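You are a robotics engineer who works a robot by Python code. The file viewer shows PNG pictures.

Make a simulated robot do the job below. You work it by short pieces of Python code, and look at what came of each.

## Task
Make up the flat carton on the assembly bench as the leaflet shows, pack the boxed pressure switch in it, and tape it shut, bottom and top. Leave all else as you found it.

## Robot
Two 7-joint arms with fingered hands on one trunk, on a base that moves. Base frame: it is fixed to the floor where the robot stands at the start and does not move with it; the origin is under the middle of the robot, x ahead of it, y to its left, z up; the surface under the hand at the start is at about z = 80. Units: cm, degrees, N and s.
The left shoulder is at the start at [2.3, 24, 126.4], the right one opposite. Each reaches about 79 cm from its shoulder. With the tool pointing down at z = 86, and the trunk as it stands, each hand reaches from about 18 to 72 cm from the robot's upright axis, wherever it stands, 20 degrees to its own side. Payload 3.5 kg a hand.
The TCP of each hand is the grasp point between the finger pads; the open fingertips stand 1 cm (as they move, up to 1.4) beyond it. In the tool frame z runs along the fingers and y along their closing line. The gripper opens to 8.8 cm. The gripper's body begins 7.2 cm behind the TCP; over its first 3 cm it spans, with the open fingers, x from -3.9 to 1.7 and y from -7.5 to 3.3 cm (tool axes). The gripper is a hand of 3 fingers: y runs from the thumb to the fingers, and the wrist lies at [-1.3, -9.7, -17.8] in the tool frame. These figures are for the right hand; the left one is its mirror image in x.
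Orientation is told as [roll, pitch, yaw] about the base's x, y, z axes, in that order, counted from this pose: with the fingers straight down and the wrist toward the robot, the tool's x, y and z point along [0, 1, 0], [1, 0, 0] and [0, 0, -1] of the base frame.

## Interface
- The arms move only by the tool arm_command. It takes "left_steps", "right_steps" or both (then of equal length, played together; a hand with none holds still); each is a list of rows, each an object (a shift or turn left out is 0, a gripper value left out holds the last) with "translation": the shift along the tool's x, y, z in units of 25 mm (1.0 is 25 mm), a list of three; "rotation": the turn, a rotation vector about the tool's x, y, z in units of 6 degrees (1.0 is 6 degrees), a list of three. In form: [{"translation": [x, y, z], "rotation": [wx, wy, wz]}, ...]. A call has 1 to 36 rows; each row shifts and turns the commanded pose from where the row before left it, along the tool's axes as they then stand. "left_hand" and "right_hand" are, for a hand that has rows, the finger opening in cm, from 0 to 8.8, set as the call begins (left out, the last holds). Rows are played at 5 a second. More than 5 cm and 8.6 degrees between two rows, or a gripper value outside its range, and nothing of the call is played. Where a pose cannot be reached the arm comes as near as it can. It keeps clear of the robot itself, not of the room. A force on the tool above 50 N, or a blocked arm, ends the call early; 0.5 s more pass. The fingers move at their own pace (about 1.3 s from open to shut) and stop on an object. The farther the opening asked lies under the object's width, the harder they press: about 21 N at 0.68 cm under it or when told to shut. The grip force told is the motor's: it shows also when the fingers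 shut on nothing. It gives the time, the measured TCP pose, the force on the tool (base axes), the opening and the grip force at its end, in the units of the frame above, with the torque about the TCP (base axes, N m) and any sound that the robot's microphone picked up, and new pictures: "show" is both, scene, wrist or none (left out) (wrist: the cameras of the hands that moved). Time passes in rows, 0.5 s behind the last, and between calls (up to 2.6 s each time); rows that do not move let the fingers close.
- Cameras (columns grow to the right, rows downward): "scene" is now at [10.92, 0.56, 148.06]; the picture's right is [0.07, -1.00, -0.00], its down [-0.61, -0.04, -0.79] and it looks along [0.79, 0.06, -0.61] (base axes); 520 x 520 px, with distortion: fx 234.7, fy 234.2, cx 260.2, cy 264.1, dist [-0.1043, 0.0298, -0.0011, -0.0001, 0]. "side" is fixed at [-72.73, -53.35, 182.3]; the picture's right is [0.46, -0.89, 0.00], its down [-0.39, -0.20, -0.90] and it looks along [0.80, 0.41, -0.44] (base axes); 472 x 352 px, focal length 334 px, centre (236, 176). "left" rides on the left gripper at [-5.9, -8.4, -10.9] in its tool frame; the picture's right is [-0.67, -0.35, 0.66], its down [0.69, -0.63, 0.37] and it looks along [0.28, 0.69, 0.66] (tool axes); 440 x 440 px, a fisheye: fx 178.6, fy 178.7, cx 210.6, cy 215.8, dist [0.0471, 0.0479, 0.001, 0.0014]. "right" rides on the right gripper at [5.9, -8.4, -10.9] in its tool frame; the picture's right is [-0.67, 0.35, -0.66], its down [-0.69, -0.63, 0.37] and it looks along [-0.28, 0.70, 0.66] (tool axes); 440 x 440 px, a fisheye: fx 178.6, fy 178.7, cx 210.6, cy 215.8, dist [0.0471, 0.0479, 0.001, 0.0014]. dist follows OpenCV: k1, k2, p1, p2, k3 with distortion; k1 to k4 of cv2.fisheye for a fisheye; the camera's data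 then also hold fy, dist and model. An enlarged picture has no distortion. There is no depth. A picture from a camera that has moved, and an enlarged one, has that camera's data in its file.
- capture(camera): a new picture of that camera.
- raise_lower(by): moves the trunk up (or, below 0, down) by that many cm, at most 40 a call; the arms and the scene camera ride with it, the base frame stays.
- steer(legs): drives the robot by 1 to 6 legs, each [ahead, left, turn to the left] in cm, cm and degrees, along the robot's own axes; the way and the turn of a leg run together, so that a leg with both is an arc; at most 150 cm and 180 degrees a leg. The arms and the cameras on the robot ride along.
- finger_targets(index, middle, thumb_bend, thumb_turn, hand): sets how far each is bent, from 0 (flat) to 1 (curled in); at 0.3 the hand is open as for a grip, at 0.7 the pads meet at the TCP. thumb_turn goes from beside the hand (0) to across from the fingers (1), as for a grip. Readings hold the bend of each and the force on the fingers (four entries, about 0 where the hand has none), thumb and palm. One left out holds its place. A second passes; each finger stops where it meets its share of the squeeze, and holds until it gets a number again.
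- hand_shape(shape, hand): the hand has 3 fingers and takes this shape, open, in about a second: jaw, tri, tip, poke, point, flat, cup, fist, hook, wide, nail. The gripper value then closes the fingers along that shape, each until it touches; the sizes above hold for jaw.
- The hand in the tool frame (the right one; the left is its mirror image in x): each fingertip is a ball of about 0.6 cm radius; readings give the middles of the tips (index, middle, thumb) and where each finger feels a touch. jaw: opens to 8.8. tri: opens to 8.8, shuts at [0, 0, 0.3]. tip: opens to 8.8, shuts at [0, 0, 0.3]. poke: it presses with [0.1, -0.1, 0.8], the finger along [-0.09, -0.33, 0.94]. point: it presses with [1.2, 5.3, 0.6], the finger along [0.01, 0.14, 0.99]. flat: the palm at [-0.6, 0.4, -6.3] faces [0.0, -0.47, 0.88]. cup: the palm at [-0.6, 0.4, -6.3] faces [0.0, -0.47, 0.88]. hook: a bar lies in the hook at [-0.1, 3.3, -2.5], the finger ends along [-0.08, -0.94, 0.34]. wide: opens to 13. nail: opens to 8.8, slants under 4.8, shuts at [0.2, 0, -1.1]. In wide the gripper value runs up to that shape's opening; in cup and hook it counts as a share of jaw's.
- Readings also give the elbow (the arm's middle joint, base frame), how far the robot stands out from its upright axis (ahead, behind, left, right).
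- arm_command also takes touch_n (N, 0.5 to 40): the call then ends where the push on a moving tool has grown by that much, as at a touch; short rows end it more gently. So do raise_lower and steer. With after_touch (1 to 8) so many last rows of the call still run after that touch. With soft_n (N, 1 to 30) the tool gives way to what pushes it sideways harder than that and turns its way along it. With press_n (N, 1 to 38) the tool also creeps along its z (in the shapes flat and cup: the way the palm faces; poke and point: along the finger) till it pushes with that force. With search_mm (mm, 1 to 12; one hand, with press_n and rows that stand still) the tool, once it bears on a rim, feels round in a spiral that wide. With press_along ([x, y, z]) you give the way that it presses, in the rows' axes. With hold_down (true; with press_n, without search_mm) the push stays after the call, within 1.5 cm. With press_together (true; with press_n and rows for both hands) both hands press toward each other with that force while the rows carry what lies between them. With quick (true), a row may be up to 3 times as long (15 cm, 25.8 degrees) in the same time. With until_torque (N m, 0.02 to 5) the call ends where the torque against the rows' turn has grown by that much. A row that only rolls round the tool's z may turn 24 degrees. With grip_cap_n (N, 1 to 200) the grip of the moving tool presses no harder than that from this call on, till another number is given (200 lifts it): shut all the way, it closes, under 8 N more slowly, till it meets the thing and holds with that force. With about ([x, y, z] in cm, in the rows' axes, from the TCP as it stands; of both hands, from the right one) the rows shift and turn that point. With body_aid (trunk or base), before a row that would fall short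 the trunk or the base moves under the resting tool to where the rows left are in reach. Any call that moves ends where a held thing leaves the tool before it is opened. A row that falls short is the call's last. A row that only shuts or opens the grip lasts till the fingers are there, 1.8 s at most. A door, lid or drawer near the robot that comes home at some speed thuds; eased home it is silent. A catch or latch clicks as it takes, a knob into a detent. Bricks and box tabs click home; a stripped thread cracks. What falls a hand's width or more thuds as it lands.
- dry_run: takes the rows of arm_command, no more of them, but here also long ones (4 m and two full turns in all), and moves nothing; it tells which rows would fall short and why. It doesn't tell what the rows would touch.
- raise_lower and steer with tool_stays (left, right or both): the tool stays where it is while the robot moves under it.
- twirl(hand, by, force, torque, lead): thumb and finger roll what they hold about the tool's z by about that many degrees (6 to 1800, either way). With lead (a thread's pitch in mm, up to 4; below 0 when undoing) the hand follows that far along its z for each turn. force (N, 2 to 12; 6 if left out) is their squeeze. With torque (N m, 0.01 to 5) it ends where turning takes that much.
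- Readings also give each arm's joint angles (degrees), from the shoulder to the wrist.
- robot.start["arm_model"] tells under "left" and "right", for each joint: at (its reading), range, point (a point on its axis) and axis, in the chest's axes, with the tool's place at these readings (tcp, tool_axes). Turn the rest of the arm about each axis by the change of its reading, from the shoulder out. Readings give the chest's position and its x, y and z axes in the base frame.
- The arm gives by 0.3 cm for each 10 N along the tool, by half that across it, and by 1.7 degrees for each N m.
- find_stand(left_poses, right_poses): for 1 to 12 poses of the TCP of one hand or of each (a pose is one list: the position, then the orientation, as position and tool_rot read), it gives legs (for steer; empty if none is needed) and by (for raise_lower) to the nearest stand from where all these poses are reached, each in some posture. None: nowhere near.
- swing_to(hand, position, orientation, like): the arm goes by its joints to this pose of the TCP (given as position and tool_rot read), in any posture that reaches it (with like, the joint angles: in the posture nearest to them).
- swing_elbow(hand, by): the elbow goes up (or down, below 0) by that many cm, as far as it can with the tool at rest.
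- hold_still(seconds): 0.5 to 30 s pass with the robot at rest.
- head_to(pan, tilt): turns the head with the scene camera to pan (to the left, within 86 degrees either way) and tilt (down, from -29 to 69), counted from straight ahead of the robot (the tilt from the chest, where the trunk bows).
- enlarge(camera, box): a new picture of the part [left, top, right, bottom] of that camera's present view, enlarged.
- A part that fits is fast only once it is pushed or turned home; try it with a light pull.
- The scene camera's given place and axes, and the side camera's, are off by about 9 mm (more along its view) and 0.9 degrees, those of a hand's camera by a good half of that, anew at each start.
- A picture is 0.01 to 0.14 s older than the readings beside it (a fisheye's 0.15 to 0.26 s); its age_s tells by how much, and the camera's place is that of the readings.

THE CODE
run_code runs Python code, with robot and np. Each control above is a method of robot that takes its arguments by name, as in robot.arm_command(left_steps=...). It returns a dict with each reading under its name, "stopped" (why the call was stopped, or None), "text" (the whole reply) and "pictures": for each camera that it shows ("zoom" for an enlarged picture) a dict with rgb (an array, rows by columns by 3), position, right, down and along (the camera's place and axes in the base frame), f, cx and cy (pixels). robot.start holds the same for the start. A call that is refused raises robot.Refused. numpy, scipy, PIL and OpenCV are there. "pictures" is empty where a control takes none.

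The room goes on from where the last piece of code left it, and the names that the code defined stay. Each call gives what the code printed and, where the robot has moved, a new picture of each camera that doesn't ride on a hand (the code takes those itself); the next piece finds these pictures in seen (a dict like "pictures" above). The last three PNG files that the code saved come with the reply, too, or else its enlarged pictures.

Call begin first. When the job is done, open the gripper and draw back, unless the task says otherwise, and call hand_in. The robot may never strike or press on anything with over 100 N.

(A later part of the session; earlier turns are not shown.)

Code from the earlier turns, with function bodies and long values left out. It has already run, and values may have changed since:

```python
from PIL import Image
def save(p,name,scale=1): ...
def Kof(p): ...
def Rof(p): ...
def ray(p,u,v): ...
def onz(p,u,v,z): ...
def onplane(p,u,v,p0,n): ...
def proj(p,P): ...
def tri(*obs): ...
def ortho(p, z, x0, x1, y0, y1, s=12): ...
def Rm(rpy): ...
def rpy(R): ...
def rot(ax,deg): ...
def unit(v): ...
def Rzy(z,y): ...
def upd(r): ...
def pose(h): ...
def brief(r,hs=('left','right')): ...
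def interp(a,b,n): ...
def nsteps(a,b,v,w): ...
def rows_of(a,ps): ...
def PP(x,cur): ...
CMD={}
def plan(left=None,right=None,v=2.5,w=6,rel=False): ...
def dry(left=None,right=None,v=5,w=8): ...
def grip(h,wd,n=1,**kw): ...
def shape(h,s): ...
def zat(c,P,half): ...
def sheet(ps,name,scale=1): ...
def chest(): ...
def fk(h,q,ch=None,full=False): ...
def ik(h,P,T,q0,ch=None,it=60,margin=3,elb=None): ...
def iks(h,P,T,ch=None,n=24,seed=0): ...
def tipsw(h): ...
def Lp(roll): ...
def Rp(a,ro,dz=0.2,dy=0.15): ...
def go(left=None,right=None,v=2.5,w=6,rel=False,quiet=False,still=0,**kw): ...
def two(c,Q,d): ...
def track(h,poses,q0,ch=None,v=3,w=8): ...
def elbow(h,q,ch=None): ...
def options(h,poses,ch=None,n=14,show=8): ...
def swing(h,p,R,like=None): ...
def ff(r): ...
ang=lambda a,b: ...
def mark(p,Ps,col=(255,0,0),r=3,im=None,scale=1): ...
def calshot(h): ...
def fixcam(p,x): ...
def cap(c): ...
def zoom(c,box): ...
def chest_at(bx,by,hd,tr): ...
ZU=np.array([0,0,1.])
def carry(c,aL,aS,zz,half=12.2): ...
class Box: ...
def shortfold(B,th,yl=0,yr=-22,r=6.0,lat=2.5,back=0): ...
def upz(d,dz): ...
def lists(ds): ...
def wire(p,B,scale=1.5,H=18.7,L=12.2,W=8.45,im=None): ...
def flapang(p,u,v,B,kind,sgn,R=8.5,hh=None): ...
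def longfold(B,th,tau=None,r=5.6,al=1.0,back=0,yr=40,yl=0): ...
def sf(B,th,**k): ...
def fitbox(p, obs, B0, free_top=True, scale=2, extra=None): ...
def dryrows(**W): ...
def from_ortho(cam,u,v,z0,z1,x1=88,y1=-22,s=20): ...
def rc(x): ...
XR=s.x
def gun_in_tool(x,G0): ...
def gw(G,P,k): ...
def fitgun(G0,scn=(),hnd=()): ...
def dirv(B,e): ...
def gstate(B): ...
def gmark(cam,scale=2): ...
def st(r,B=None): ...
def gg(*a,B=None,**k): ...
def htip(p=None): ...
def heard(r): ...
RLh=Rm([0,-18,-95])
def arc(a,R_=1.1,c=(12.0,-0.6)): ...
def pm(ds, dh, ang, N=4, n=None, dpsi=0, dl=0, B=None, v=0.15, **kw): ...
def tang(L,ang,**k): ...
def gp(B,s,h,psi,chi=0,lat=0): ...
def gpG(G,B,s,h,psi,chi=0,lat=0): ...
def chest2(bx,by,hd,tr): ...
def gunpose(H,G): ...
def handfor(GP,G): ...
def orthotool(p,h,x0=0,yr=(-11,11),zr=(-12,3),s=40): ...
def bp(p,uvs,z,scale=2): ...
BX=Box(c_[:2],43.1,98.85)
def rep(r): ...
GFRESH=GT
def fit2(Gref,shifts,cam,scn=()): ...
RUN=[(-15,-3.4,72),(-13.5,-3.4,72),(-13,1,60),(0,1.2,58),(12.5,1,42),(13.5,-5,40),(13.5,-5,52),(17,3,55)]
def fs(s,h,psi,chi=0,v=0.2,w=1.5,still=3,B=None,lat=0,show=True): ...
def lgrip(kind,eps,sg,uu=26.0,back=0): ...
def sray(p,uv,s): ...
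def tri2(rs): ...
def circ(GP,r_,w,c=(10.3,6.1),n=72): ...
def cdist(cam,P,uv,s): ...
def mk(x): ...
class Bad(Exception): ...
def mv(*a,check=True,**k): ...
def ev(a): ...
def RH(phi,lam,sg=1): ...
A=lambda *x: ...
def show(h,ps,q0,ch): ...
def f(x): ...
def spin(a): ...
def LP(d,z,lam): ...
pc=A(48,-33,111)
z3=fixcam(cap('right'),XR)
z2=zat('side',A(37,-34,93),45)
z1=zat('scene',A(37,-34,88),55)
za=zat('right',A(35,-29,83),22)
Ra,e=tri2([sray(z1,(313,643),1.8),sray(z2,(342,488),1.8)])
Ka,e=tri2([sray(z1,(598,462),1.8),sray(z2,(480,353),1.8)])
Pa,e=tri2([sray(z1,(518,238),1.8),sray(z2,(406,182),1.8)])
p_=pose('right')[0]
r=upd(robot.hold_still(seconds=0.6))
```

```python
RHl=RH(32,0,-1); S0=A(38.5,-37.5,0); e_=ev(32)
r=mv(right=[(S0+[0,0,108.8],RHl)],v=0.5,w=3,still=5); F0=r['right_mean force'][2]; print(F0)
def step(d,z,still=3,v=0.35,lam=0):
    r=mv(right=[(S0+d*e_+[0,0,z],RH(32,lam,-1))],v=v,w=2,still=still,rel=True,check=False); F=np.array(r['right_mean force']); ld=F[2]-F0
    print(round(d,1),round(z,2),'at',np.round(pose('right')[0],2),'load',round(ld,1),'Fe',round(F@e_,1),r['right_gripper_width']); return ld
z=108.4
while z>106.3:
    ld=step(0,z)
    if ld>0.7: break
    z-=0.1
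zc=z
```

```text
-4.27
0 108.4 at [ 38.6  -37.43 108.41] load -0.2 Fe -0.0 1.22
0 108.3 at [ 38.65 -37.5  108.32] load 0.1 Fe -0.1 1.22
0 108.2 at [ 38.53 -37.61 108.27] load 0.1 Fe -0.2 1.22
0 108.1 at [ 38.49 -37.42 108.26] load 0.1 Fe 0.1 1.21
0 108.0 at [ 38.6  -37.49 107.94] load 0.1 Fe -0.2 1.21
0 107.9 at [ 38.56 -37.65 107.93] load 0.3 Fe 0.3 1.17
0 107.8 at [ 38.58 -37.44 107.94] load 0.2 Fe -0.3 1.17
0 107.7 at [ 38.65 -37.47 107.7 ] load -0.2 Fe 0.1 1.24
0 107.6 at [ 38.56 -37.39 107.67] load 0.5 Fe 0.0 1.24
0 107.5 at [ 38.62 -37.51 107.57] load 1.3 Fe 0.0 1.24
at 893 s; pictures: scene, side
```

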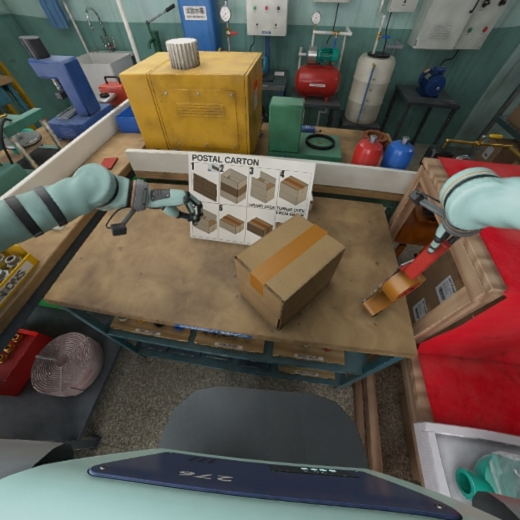

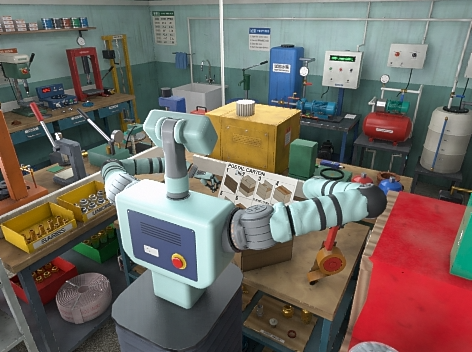

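```python
th_=np.radians(np.linspace(90,0,91)); Lg=27.6
dd=Lg*np.cos(th_)-2.65*np.sin(th_)+2.65; HH=Lg*np.sin(th_)+2.65*np.cos(th_)-Lg
Hf=lambda d: float(np.interp(d,dd,HH))
off=-0.1; 
for d in (1.2,2.4,3.6,4.8,6,7.5,9,10.5,12):
    ld=step(d,107.55+Hf(d*0.92)+off,v=0.4,still=2)
    off+=np.clip((ld-1.6)/12,-0.12,0.2)
z3=fixcam(cap('right'),XR); z2=zat('side',A(42,-32,90),45); z1=zat('scene',A(42,-32,88),60)
sheet([z1,z2],'a.png',1.8)
```

```text
1.2 107.53 at [ 39.62 -36.91 107.53] load 0.4 Fe 0.1 1.25
2.4 107.47 at [ 40.52 -36.17 107.41] load 1.4 Fe -0.2 1.24
3.6 107.45 at [ 41.69 -35.51 107.48] load 1.2 Fe 0.1 1.24
4.8 107.37 at [ 42.47 -34.99 107.38] load 2.0 Fe -0.4 1.24
6 107.31 at [ 43.7  -34.24 107.34] load 3.0 Fe 0.5 1.21
7.5 107.24 at [ 45.05 -33.41 107.16] load 2.9 Fe -0.3 1.22
9 107.1 at [ 46.21 -32.67 107.05] load 2.7 Fe -0.3 1.26
10.5 106.87 at [ 47.44 -31.95 106.79] load 3.9 Fe -0.4 1.28
12 106.66 at [ 48.84 -31.09 106.52] load 3.9 Fe -0.0 1.29
at 906 s; pictures: scene, side, a.png
```

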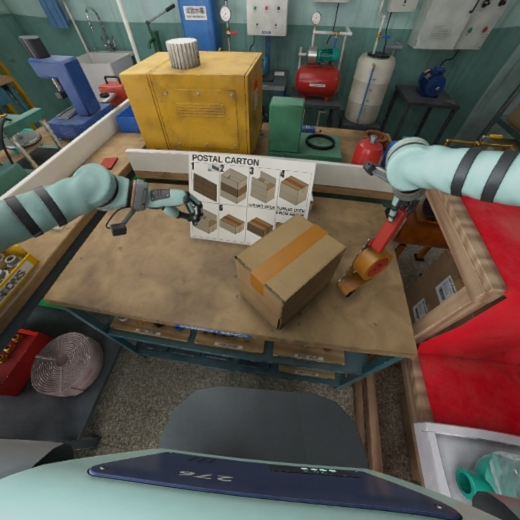

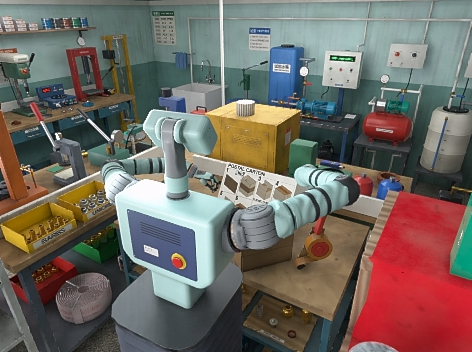

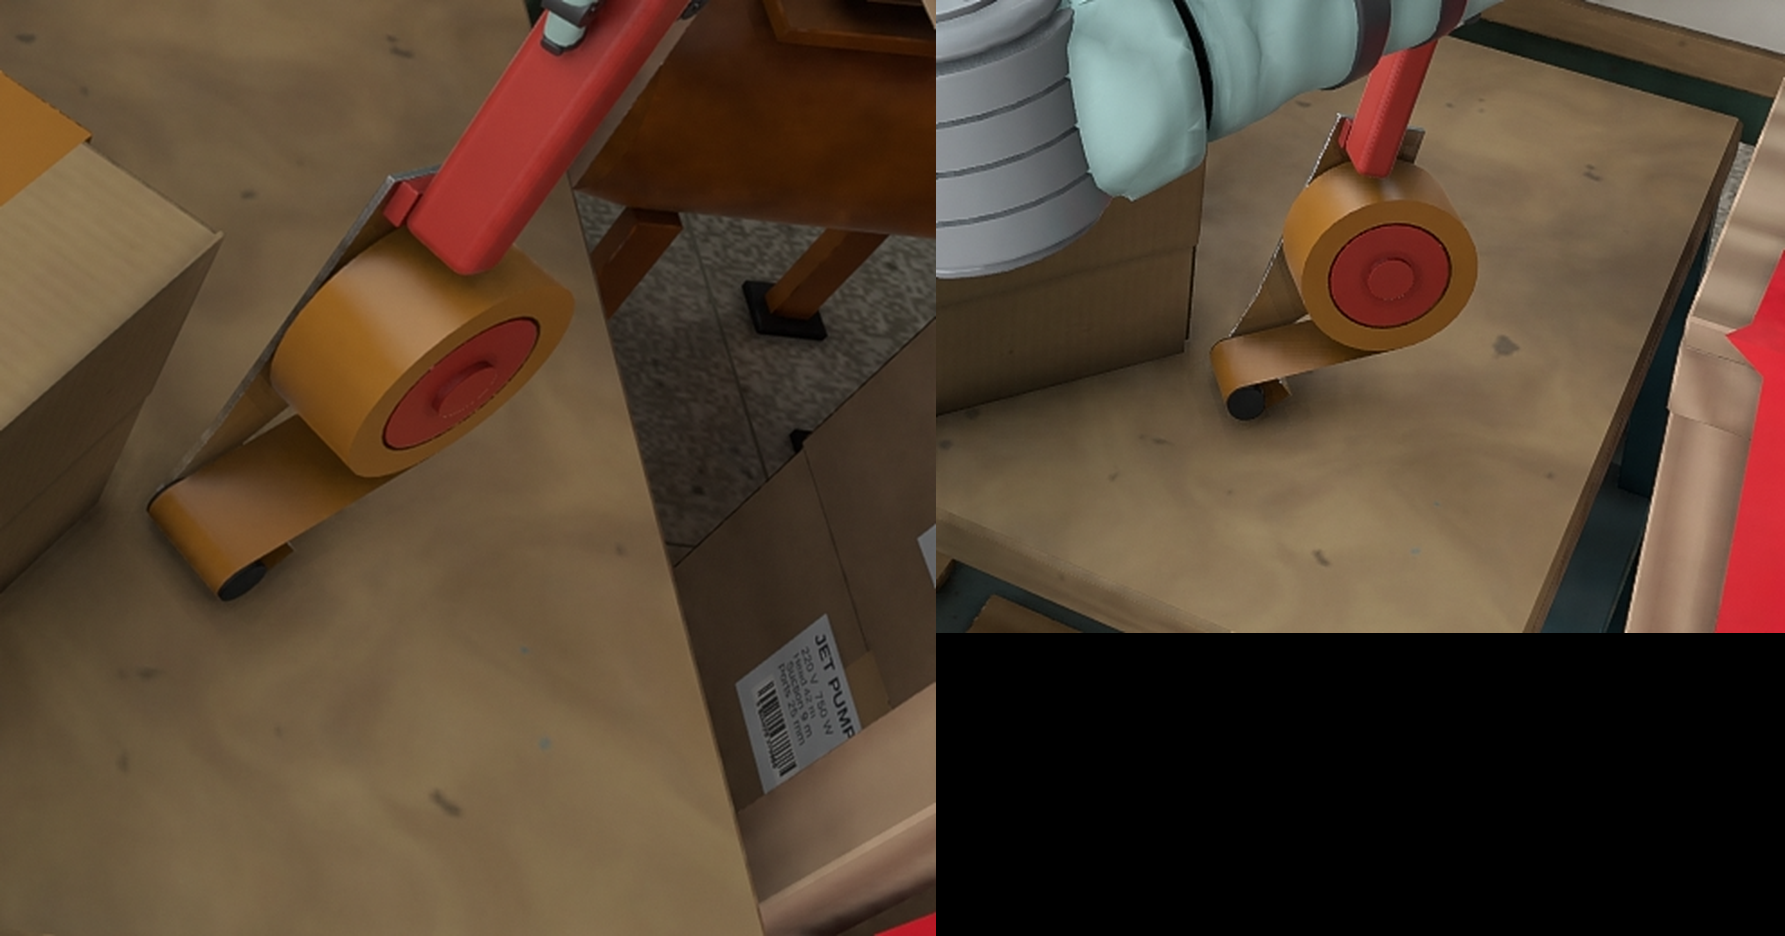

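```python
p_=pose('right')[0]
Ra=bp(z1,[(242,580)],81.4,1.8)[0]; print(Ra,np.round([(Ra-p_)@ev(32),(Ra-p_)@ev(-58),(Ra-p_)[2]],2))
Rb,e=tri2([sray(z1,(242,580),1.8),sray(z2,(309,403),1.8)]); Ka,e=tri2([sray(z1,(468,392),1.8),sray(z2,(455,279),1.8)]);Pa,e=tri2([sray(z1,(389,178),1.8),sray(z2,(403,117),1.8)])
for X in (Rb,Ka,Pa): print(np.round([(X-p_)@ev(32),(X-p_)@ev(-58),(X-p_)[2]],2))
r=upd(robot.arm_command(right_steps=[{}]*4)); print(r['right_mean force'],np.round([np.array(r['right_moment'])@x for x in (ev(32),ev(-58),ZU)],2)); rep(r)
sheet([cap('right')],'a.png',2)
```

```text
[ 39.73 -25.34  81.4 ] [ -4.68  -9.7  -25.12]
[ -4.71  -9.66 -24.19]
[ -4.58  -1.41 -15.4 ]
[ 1.92 -3.4  -8.  ]
[-0.36, -0.37, 0.47] [ 0.28 -0.06  0.02]
w 1.29 [16.1, 7.8, 0.1, 0.1, 23.6, 0.0] tips [[0.47, 1.19, 0.43], [-0.79, 1.16, 0.34], [0.14, -1.65, 0.24]] touch [[0.5, 0.94, 0.31], [-0.85, 0.81, 0.24], [0.09, -1.39, 0.27]] F [-0.6, -0.8, -0.1] [48.84, -31.1, 106.52]
at 907 s; pictures: scene, side, a.png
```

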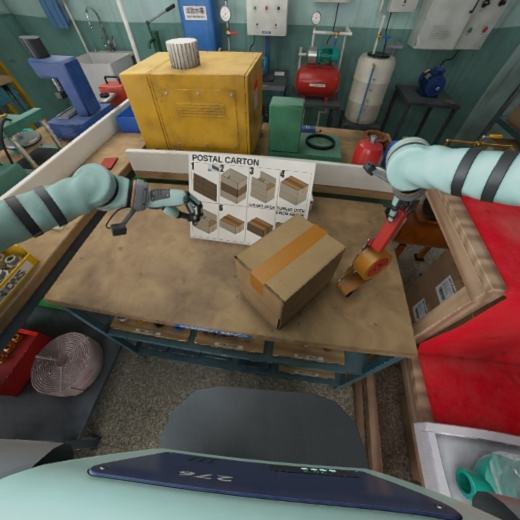

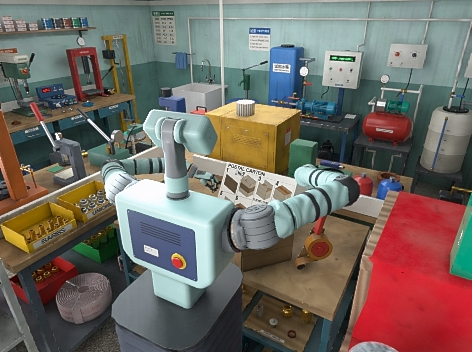

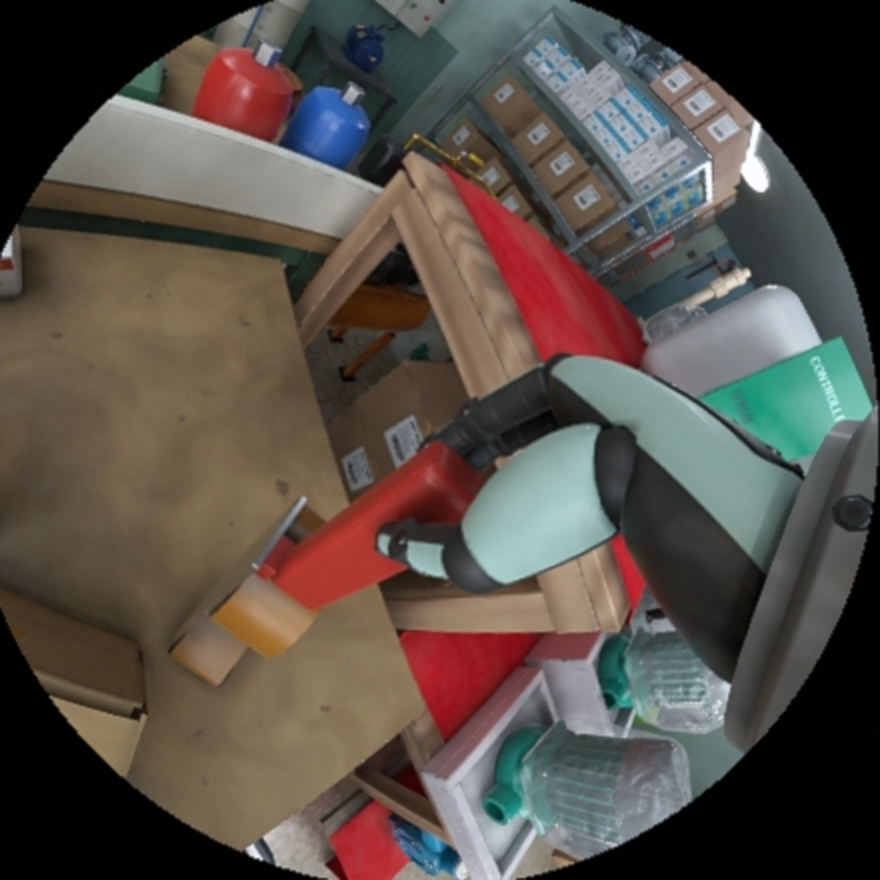

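```python
def tilt_now():
    z1=zat('scene',A(40,-27,83),30); return z1
for lam,z in ((-10,106.55),(-20,106.4),(-24,106.1)):
    r=mv(right=[(S0+12*e_+[0,0,z],RH(32,lam,-1))],v=0.3,w=5,still=3); print(lam,z,np.round(np.array(r['right_mean force'])-[0,0,F0],1),np.round([np.array(r['right_moment'])@x for x in (ev(32),ev(-58),ZU)],2))
z2=zat('side',A(42,-32,90),45); z1=zat('scene',A(42,-32,88),60)
sheet([z1,z2],'a.png',1.8)
```

```text
-10 106.55 [-0.2 -0.1  3.4] [0.24 0.1  0.  ]
-20 106.4 [0.4 0.  3.3] [ 0.23  0.05 -0.05]
-24 106.1 [0.1 0.1 2.6] [ 0.12  0.07 -0.05]
at 910 s; pictures: scene, side, a.png
```

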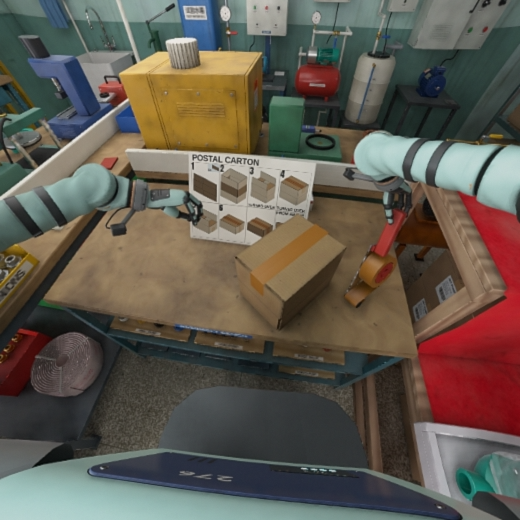

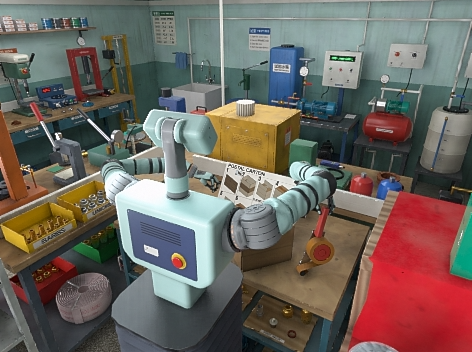

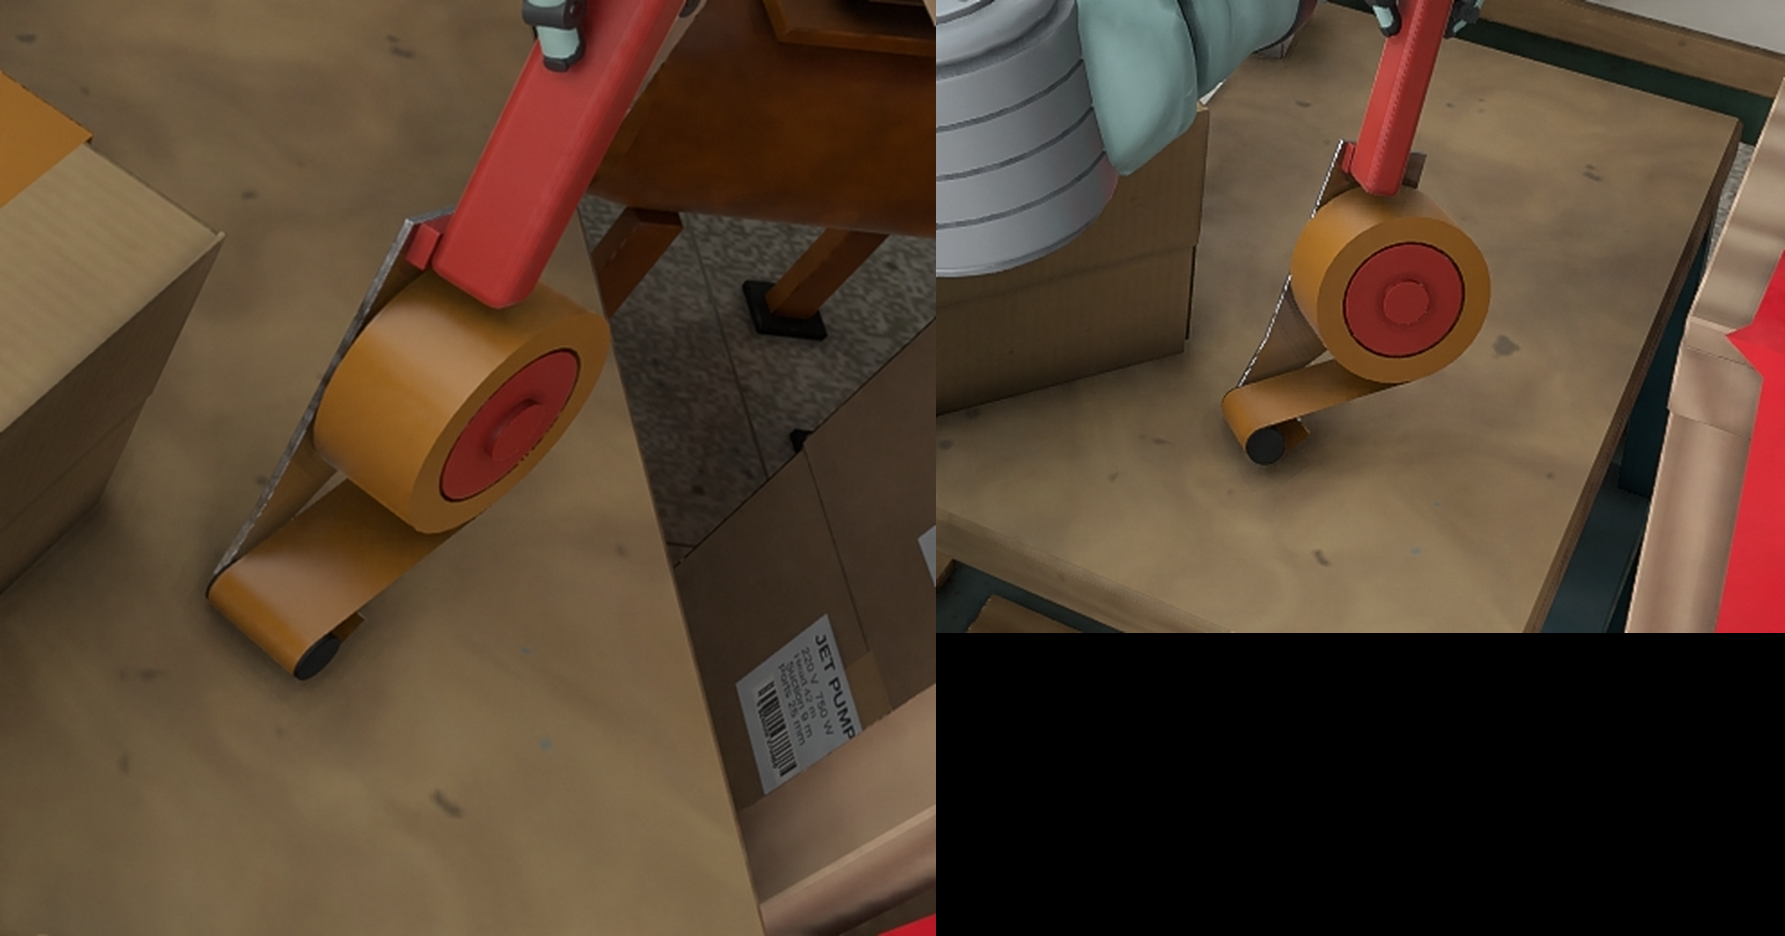

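```python
r=mv(right=[(A(50.5,-30.3,104.8),RH(32,-20,-1)),(A(52.5,-29.3,102),RH(32,-5,-1))],v=0.6,w=2.5); rep(r)
r=upd(robot.raise_lower(by=-13,tool_stays='both')); CMD.clear(); print(r['stopped']); 
r=upd(robot.steer(legs=[[6,0,0]],tool_stays='both')); CMD.clear(); brief(r); print(r['robot x, y, heading'],r['right_joint angles'])
r=mv(right=[(A(57,-27,96),RH(31,0,-1)),(A(60,-25.6,89.5),RH(30,3,-1))],v=0.8,w=2.5); rep(r)
z2=zat('side',A(48,-29,86),45); z1=zat('scene',A(48,-29,85),75)
sheet([z1,z2],'a.png',1.8)
```

```text
w 1.42 [17.3, 7.1, 0.0, 0.0, 24.6, 0.1] tips [[0.76, 1.23, 0.32], [-1.01, 1.02, 0.08], [0.39, -1.97, 0.39]] touch [[0.67, 0.91, 0.27], [-0.88, 0.73, -0.02], [0.42, -1.48, 0.42]] F [0.7, -1.0, 2.1] [52.66, -29.37, 102.18]
None
L [ 41.53  18.2  107.8 ] [  0.2 -24.9 -69.9] F [0.1 0.3 0.4] M [ 0.03 -0.01 -0.03] w 0.01 g 20.9 elb [ 14.  51. 120.]
R [ 52.43 -29.43 102.21] [ -4.9   0.6 -58. ] F [ 1.1 -0.4  1.4] M [ 0.31  0.28 -0.07] w 1.35 g 21.1 elb [ 28. -42. 126.]
  > right_touch: [[0.62, 0.89, 0.39], [-0.96, 0.89, 0.18], [0.09, -1.52, 0.38]]
[-1.62, -0.86, 0.2] [105.9, 65.1, -94.3, 99.5, 113.3, -117.2, 150.5]
w 1.33 [18.5, 5.4, 0.1, 0.1, 24.3, 0.0] tips [[0.3, 1.24, 0.4], [-0.89, 1.0, 0.31], [0.13, -1.9, 0.33]] touch [[0.4, 0.99, 0.3], [-0.82, 0.59, 0.19], [0.09, -1.57, 0.33]] F [0.0, 0.9, -0.5] [60.09, -25.47, 89.34]
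at 923 s; pictures: scene, side, a.png
```

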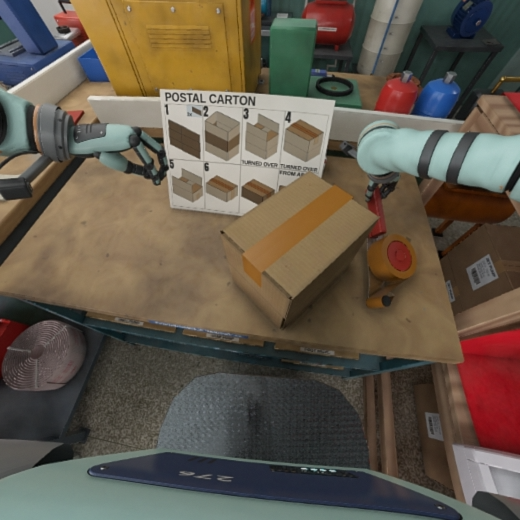

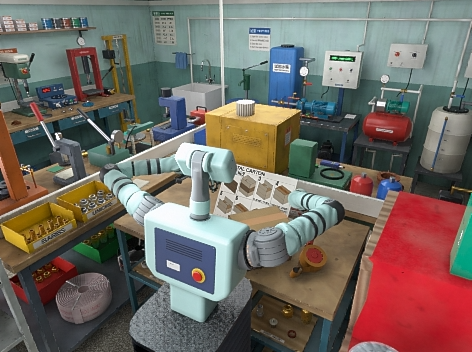

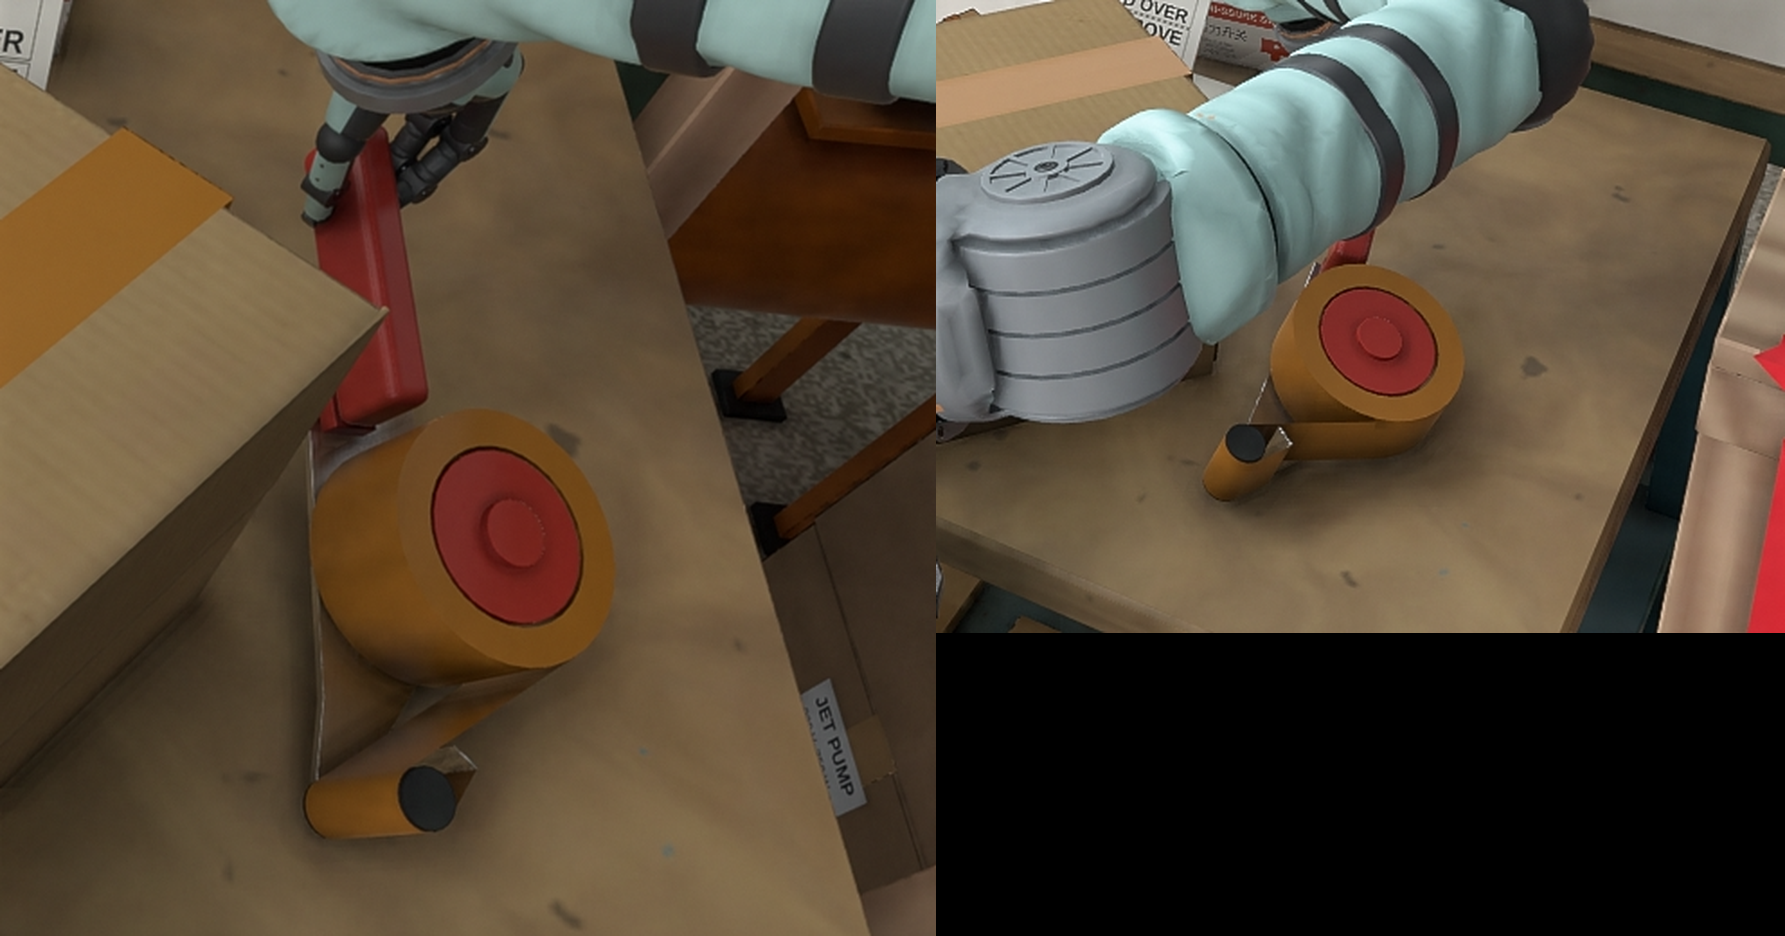

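```python
r=mv(right=[(A(62,-26,85.5),RH(24,8,-1))],v=0.5,w=2); rep(r)
r=mv(right=[(A(62.5,-26.2,83.3),RH(20,8,-1))],v=0.3,w=1.5,touch_n=7); rep(r)
r=upd(robot.arm_command(right_steps=[{}]*5,right_hand=6)); CMD.clear()
p_,R_=pose('right')
r=mv(right=[(p_+[0,0,7],R_),(A(54,-30,98),Rm([0,0,-25]))],v=1.5,w=5); rep(r)
r=shape('right','wide')
z1=zat('scene',A(48,-30,85),75); z3=fixcam(cap('right'),XR)
sheet([z1,z3],'a.png',1.8)
```

```text
w 1.34 [15.5, 5.1, 0.0, 0.0, 21.2, 0.0] tips [[0.33, 1.17, 0.35], [-0.97, 0.88, 0.33], [-0.19, -1.88, 0.25]] touch [[0.35, 0.98, 0.3], [-0.8, 0.67, 0.16], [-0.22, -1.59, 0.31]] F [-0.6, 0.6, 0.1] [62.17, -26.09, 85.68]
w 1.27 [15.2, 4.5, 0.1, 0.0, 20.2, 0.0] tips [[0.28, 1.15, 0.23], [-0.94, 1.0, 0.37], [-0.17, -1.89, 0.32]] touch [[0.41, 0.92, 0.34], [-0.67, 0.65, 0.28], [-0.27, -1.55, 0.29]] F [-0.6, 1.1, -0.5] [62.28, -26.1, 83.12]
w 6.23 [0.0, 0.0, 0.0, 0.0, 0.0, 0.1] tips [[0.49, 3.56, 0.35], [-0.9, 3.65, 0.26], [-0.04, -3.68, 0.29]] touch None F [0.2, -0.8, 0.6] [53.84, -29.99, 98.05]
at 935 s; pictures: scene, side, a.png
```

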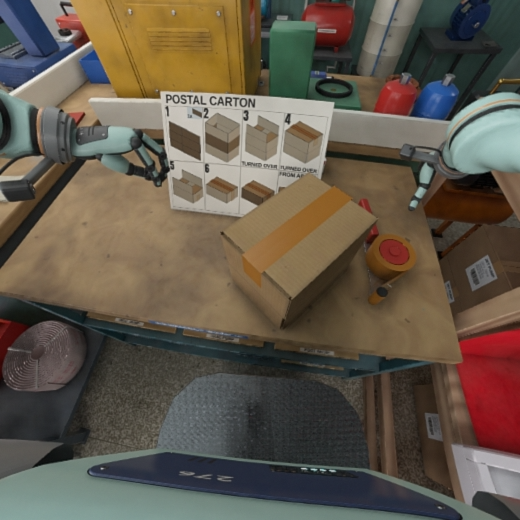

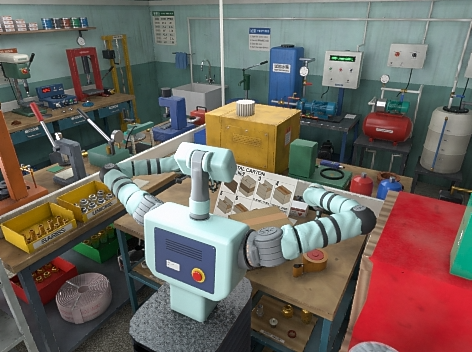

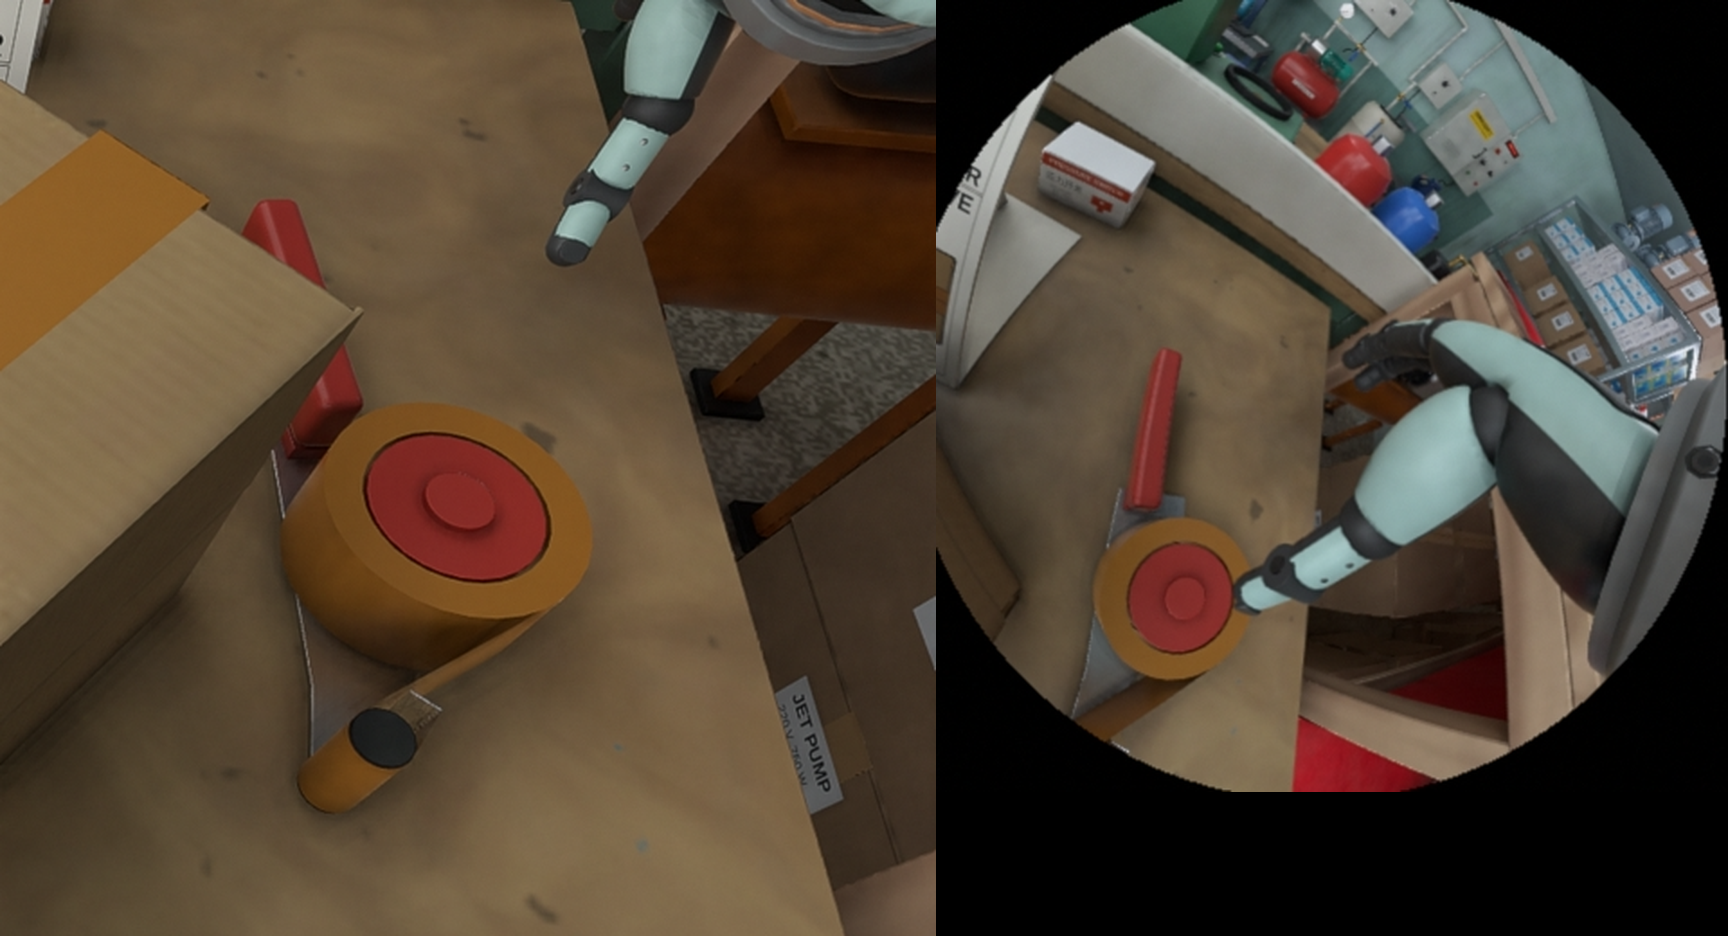

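```python
Kn=bp(z1,[(460,500)],86.0,1.8)[0]; Ro=bp(z1,[(383,738)],85.7,1.8)[0]; print(Kn,Ro,np.linalg.norm(Kn-Ro),bp(z3,[(248,597)],86.0,1.8))
hd=np.degrees(np.arctan2(*(Kn-Ro)[1::-1])); print('centre dir',hd)
Rp=Rm([0,0,hd-1.1]); 
for k in ([5.9,-8.4,-10.9],[0,-7,-1],[1.7,-7.5,-8]): print(np.round(BX.loc(A(*Kn[:2],84.1)+Rp@k),1))
zb=zat('scene',BX.P(0,0,-5),110)
sheet([wire(zb,BX,scale=2)],'c.png')
zf=zat('right',BX.P(-12.4,0,-3),60); sheet([zf],'b.png',1.6)
```

```text
[ 46.08 -29.8   86.  ] [ 35.13 -24.79  85.7 ] 12.040269396107279 [[ 46.23 -29.59  86.  ]]
centre dir -24.585930848866543
[-10.3 -11.5  -3.8]
[-13.4 -16.7 -13.8]
[-12.4 -15.2  -6.8]
at 935 s; pictures: c.png, b.png
```

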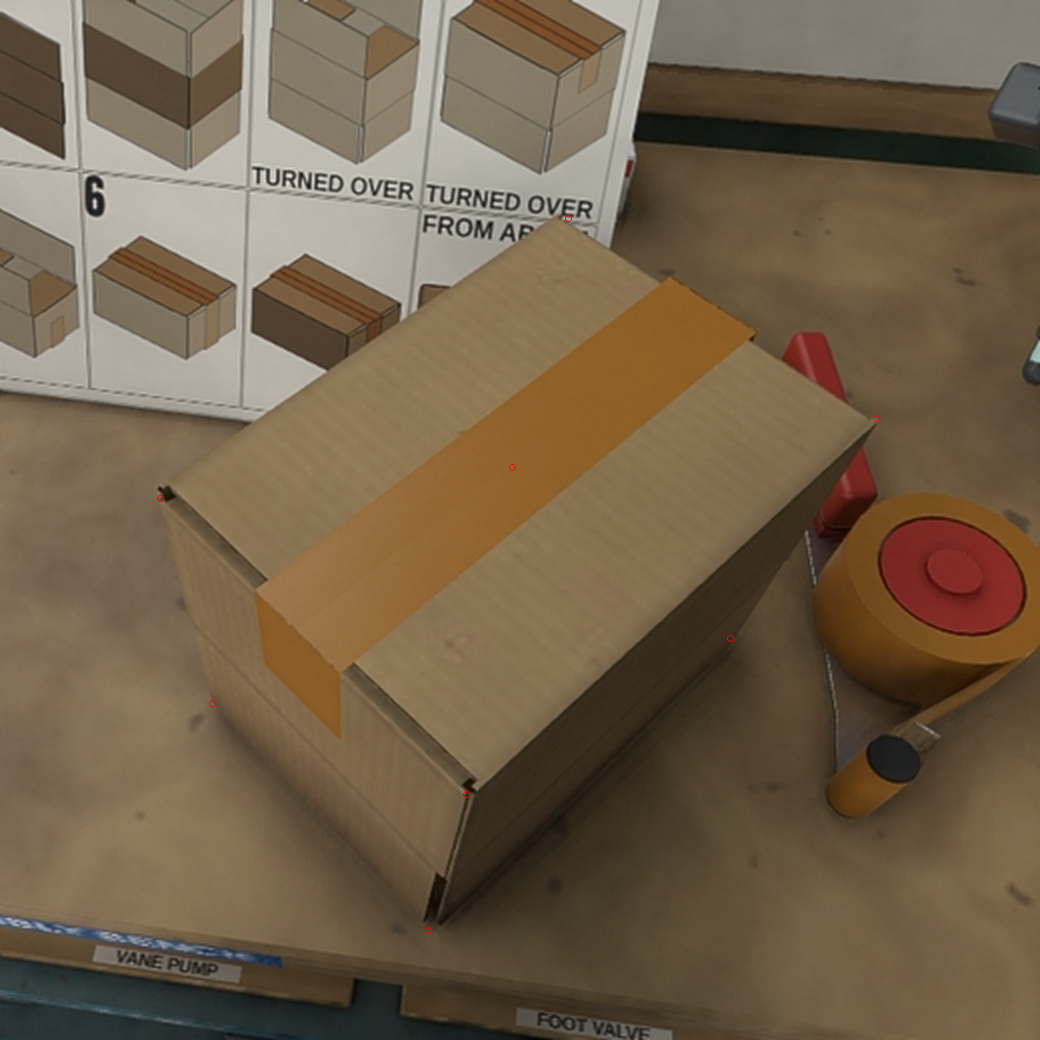

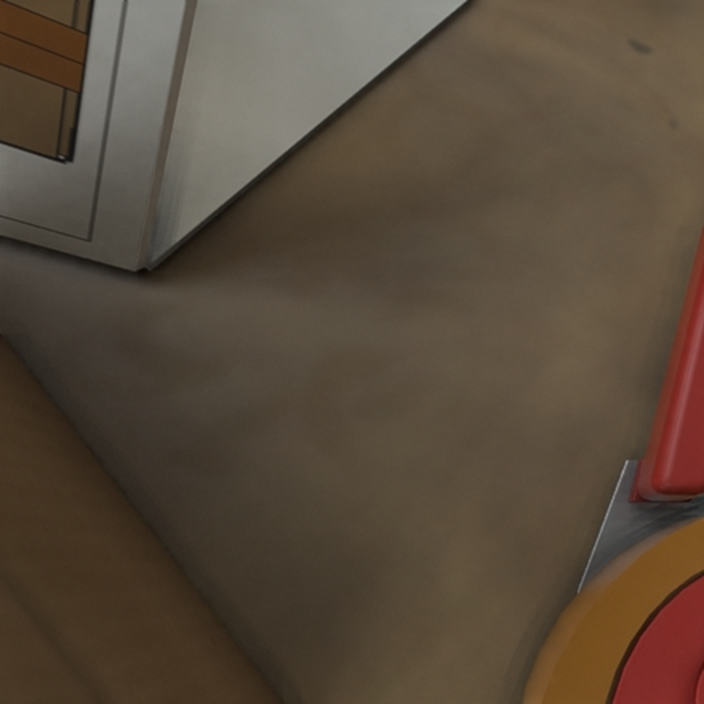

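```python
r=upd(robot.raise_lower(by=3,tool_stays='both')); r=upd(robot.steer(legs=[[-6.5,0,0]],tool_stays='both')); CMD.clear(); print(r['robot x, y, heading'],r['trunk travel left (down, up)'])
gc=A(46.35,-29.7,0)
r=mv(left=[(BX.P(4,8,5),RLh),(BX.P(4,6.4,1.8),RLh)],right=[(gc+[0,-2,94],Rp),(gc+[0,0,88.5],Rp)],v=1.5,w=5,right_hand=13)
r=mv(right=[(gc+[0,0,85.6],Rp)],v=0.6,touch_n=3,right_hand=11.7,still=2); rep(r)
r=mv(right=[(gc+[0,0,84.1],Rp)],v=0.3,still=1); rep(r)
sheet([fixcam(cap('right'),XR),zat('scene',[42,-24,92],45)],'c.png',1.636)
```

```text
[-8.36, -0.75, -0.1] [-26.0, 19.4]
w 11.77 [0.0, 0.0, 0.0, 0.0, 0.0, 0.1] tips [[0.43, 6.48, -0.68], [-0.93, 6.41, -0.56], [-0.01, -6.51, -0.71]] touch None F [0.0, 0.7, 0.7] [46.32, -29.75, 85.73]
w 11.75 [0.0, 0.1, 0.0, 0.1, 0.0, 0.0] tips [[0.43, 6.48, -0.68], [-0.9, 6.49, -0.56], [-0.01, -6.5, -0.73]] touch None F [-0.2, 0.2, 0.0] [46.36, -29.67, 84.03]
at 945 s; pictures: scene, side, c.png
```

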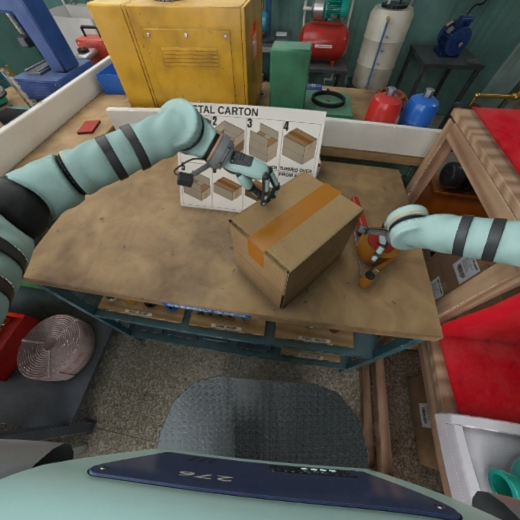

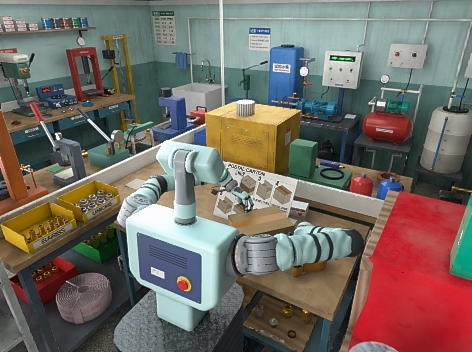

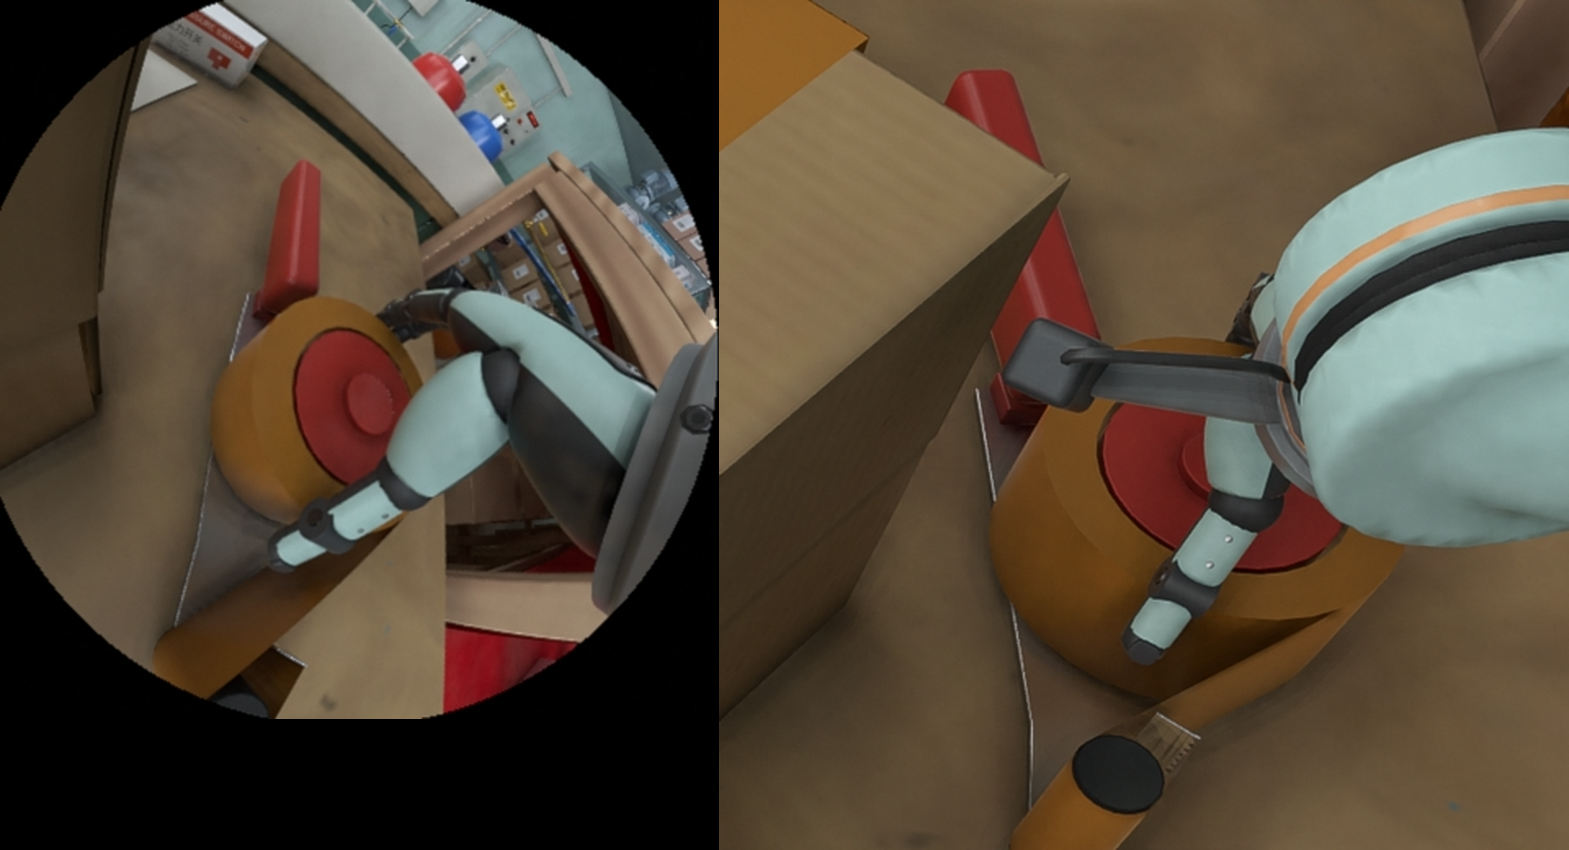

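```python
r=mv(left=[(BX.P(4,6.4,0.3),RLh)],v=0.4,still=1); print(r['left_force'])
UP=[(gc+[0.5,0,86.5],Rp),(A(53,-32,95),Rm([0,0,-15])),(A(56,-31,103),Rm([0,-6,15])),(A(54,-25,111),Rm([0,-45,46]))]
GT=GFRESH
d=dry(right=UP+[gp(BX,-15.3,2,62)]+[gp(BX,*x) for x in RUN],v=5,w=8)
r=upd(robot.arm_command(right_steps=[{}]*9,right_hand=0)); rep(r); H0=cap('right'); PG=pose('right')
assert r['right_finger forces'][4]>16 and 'every row' in d['text']
r=mv(right=UP+[gp(BX,-15.3,2,62)],v=2.3,w=6,check=False); rep(r); st(r)
zs=zat('scene',gw(GT,pose('right'),[6,3,0]),70); hr=cap('right')
sheet([gmark(zs,1.6),Image.fromarray(H0['rgb']).resize((720,720),Image.LANCZOS),gmark(fixcam(hr,XR),1.636)],'c.png')
```

```text
[3.5, -1.8, 11.9]
every row is in reach
right fingertips at the last pose, as now bent (base frame): [[26.5, 6.1, 120.3], [27.5, 5.2, 120.5], [27.4, 5.2, 107.4]]
w 10.62 [13.3, 6.8, 0.0, 0.0, 18.3, 0.1] tips [[0.51, 5.79, -0.37], [-0.88, 5.66, -0.12], [0.01, -5.63, -0.28]] touch [[0.52, 5.39, -1.27], [-0.92, 5.3, -0.13], [0.0, -5.25, -1.27]] F [1.5, -0.7, 1.7] [46.32, -29.69, 84.16]
w 10.36 [10.3, 9.3, 0.1, 0.1, 22.8, 0.0] tips [[0.48, 5.56, -0.26], [-0.87, 5.5, 0.12], [-0.02, -5.79, -0.31]] touch [[0.39, 5.28, -0.93], [-0.82, 5.21, 0.11], [-0.07, -5.29, -1.3]] F [-0.5, 0.0, -4.0] [52.35, -16.9, 112.71]
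gun [-15.42   0.4    1.87  62.03] F t,n,z [ 0.37 -0.34  0.3 ] M [ 0.06 -0.03  0.02] L [-2.05  0.   12.5 ] touch [[0.39, 5.28, -0.93], [-0.82, 5.21, 0.11], [-0.07, -5.29, -1.3]] elb [ 13. -31.  94.]
at 955 s; pictures: scene, side
```

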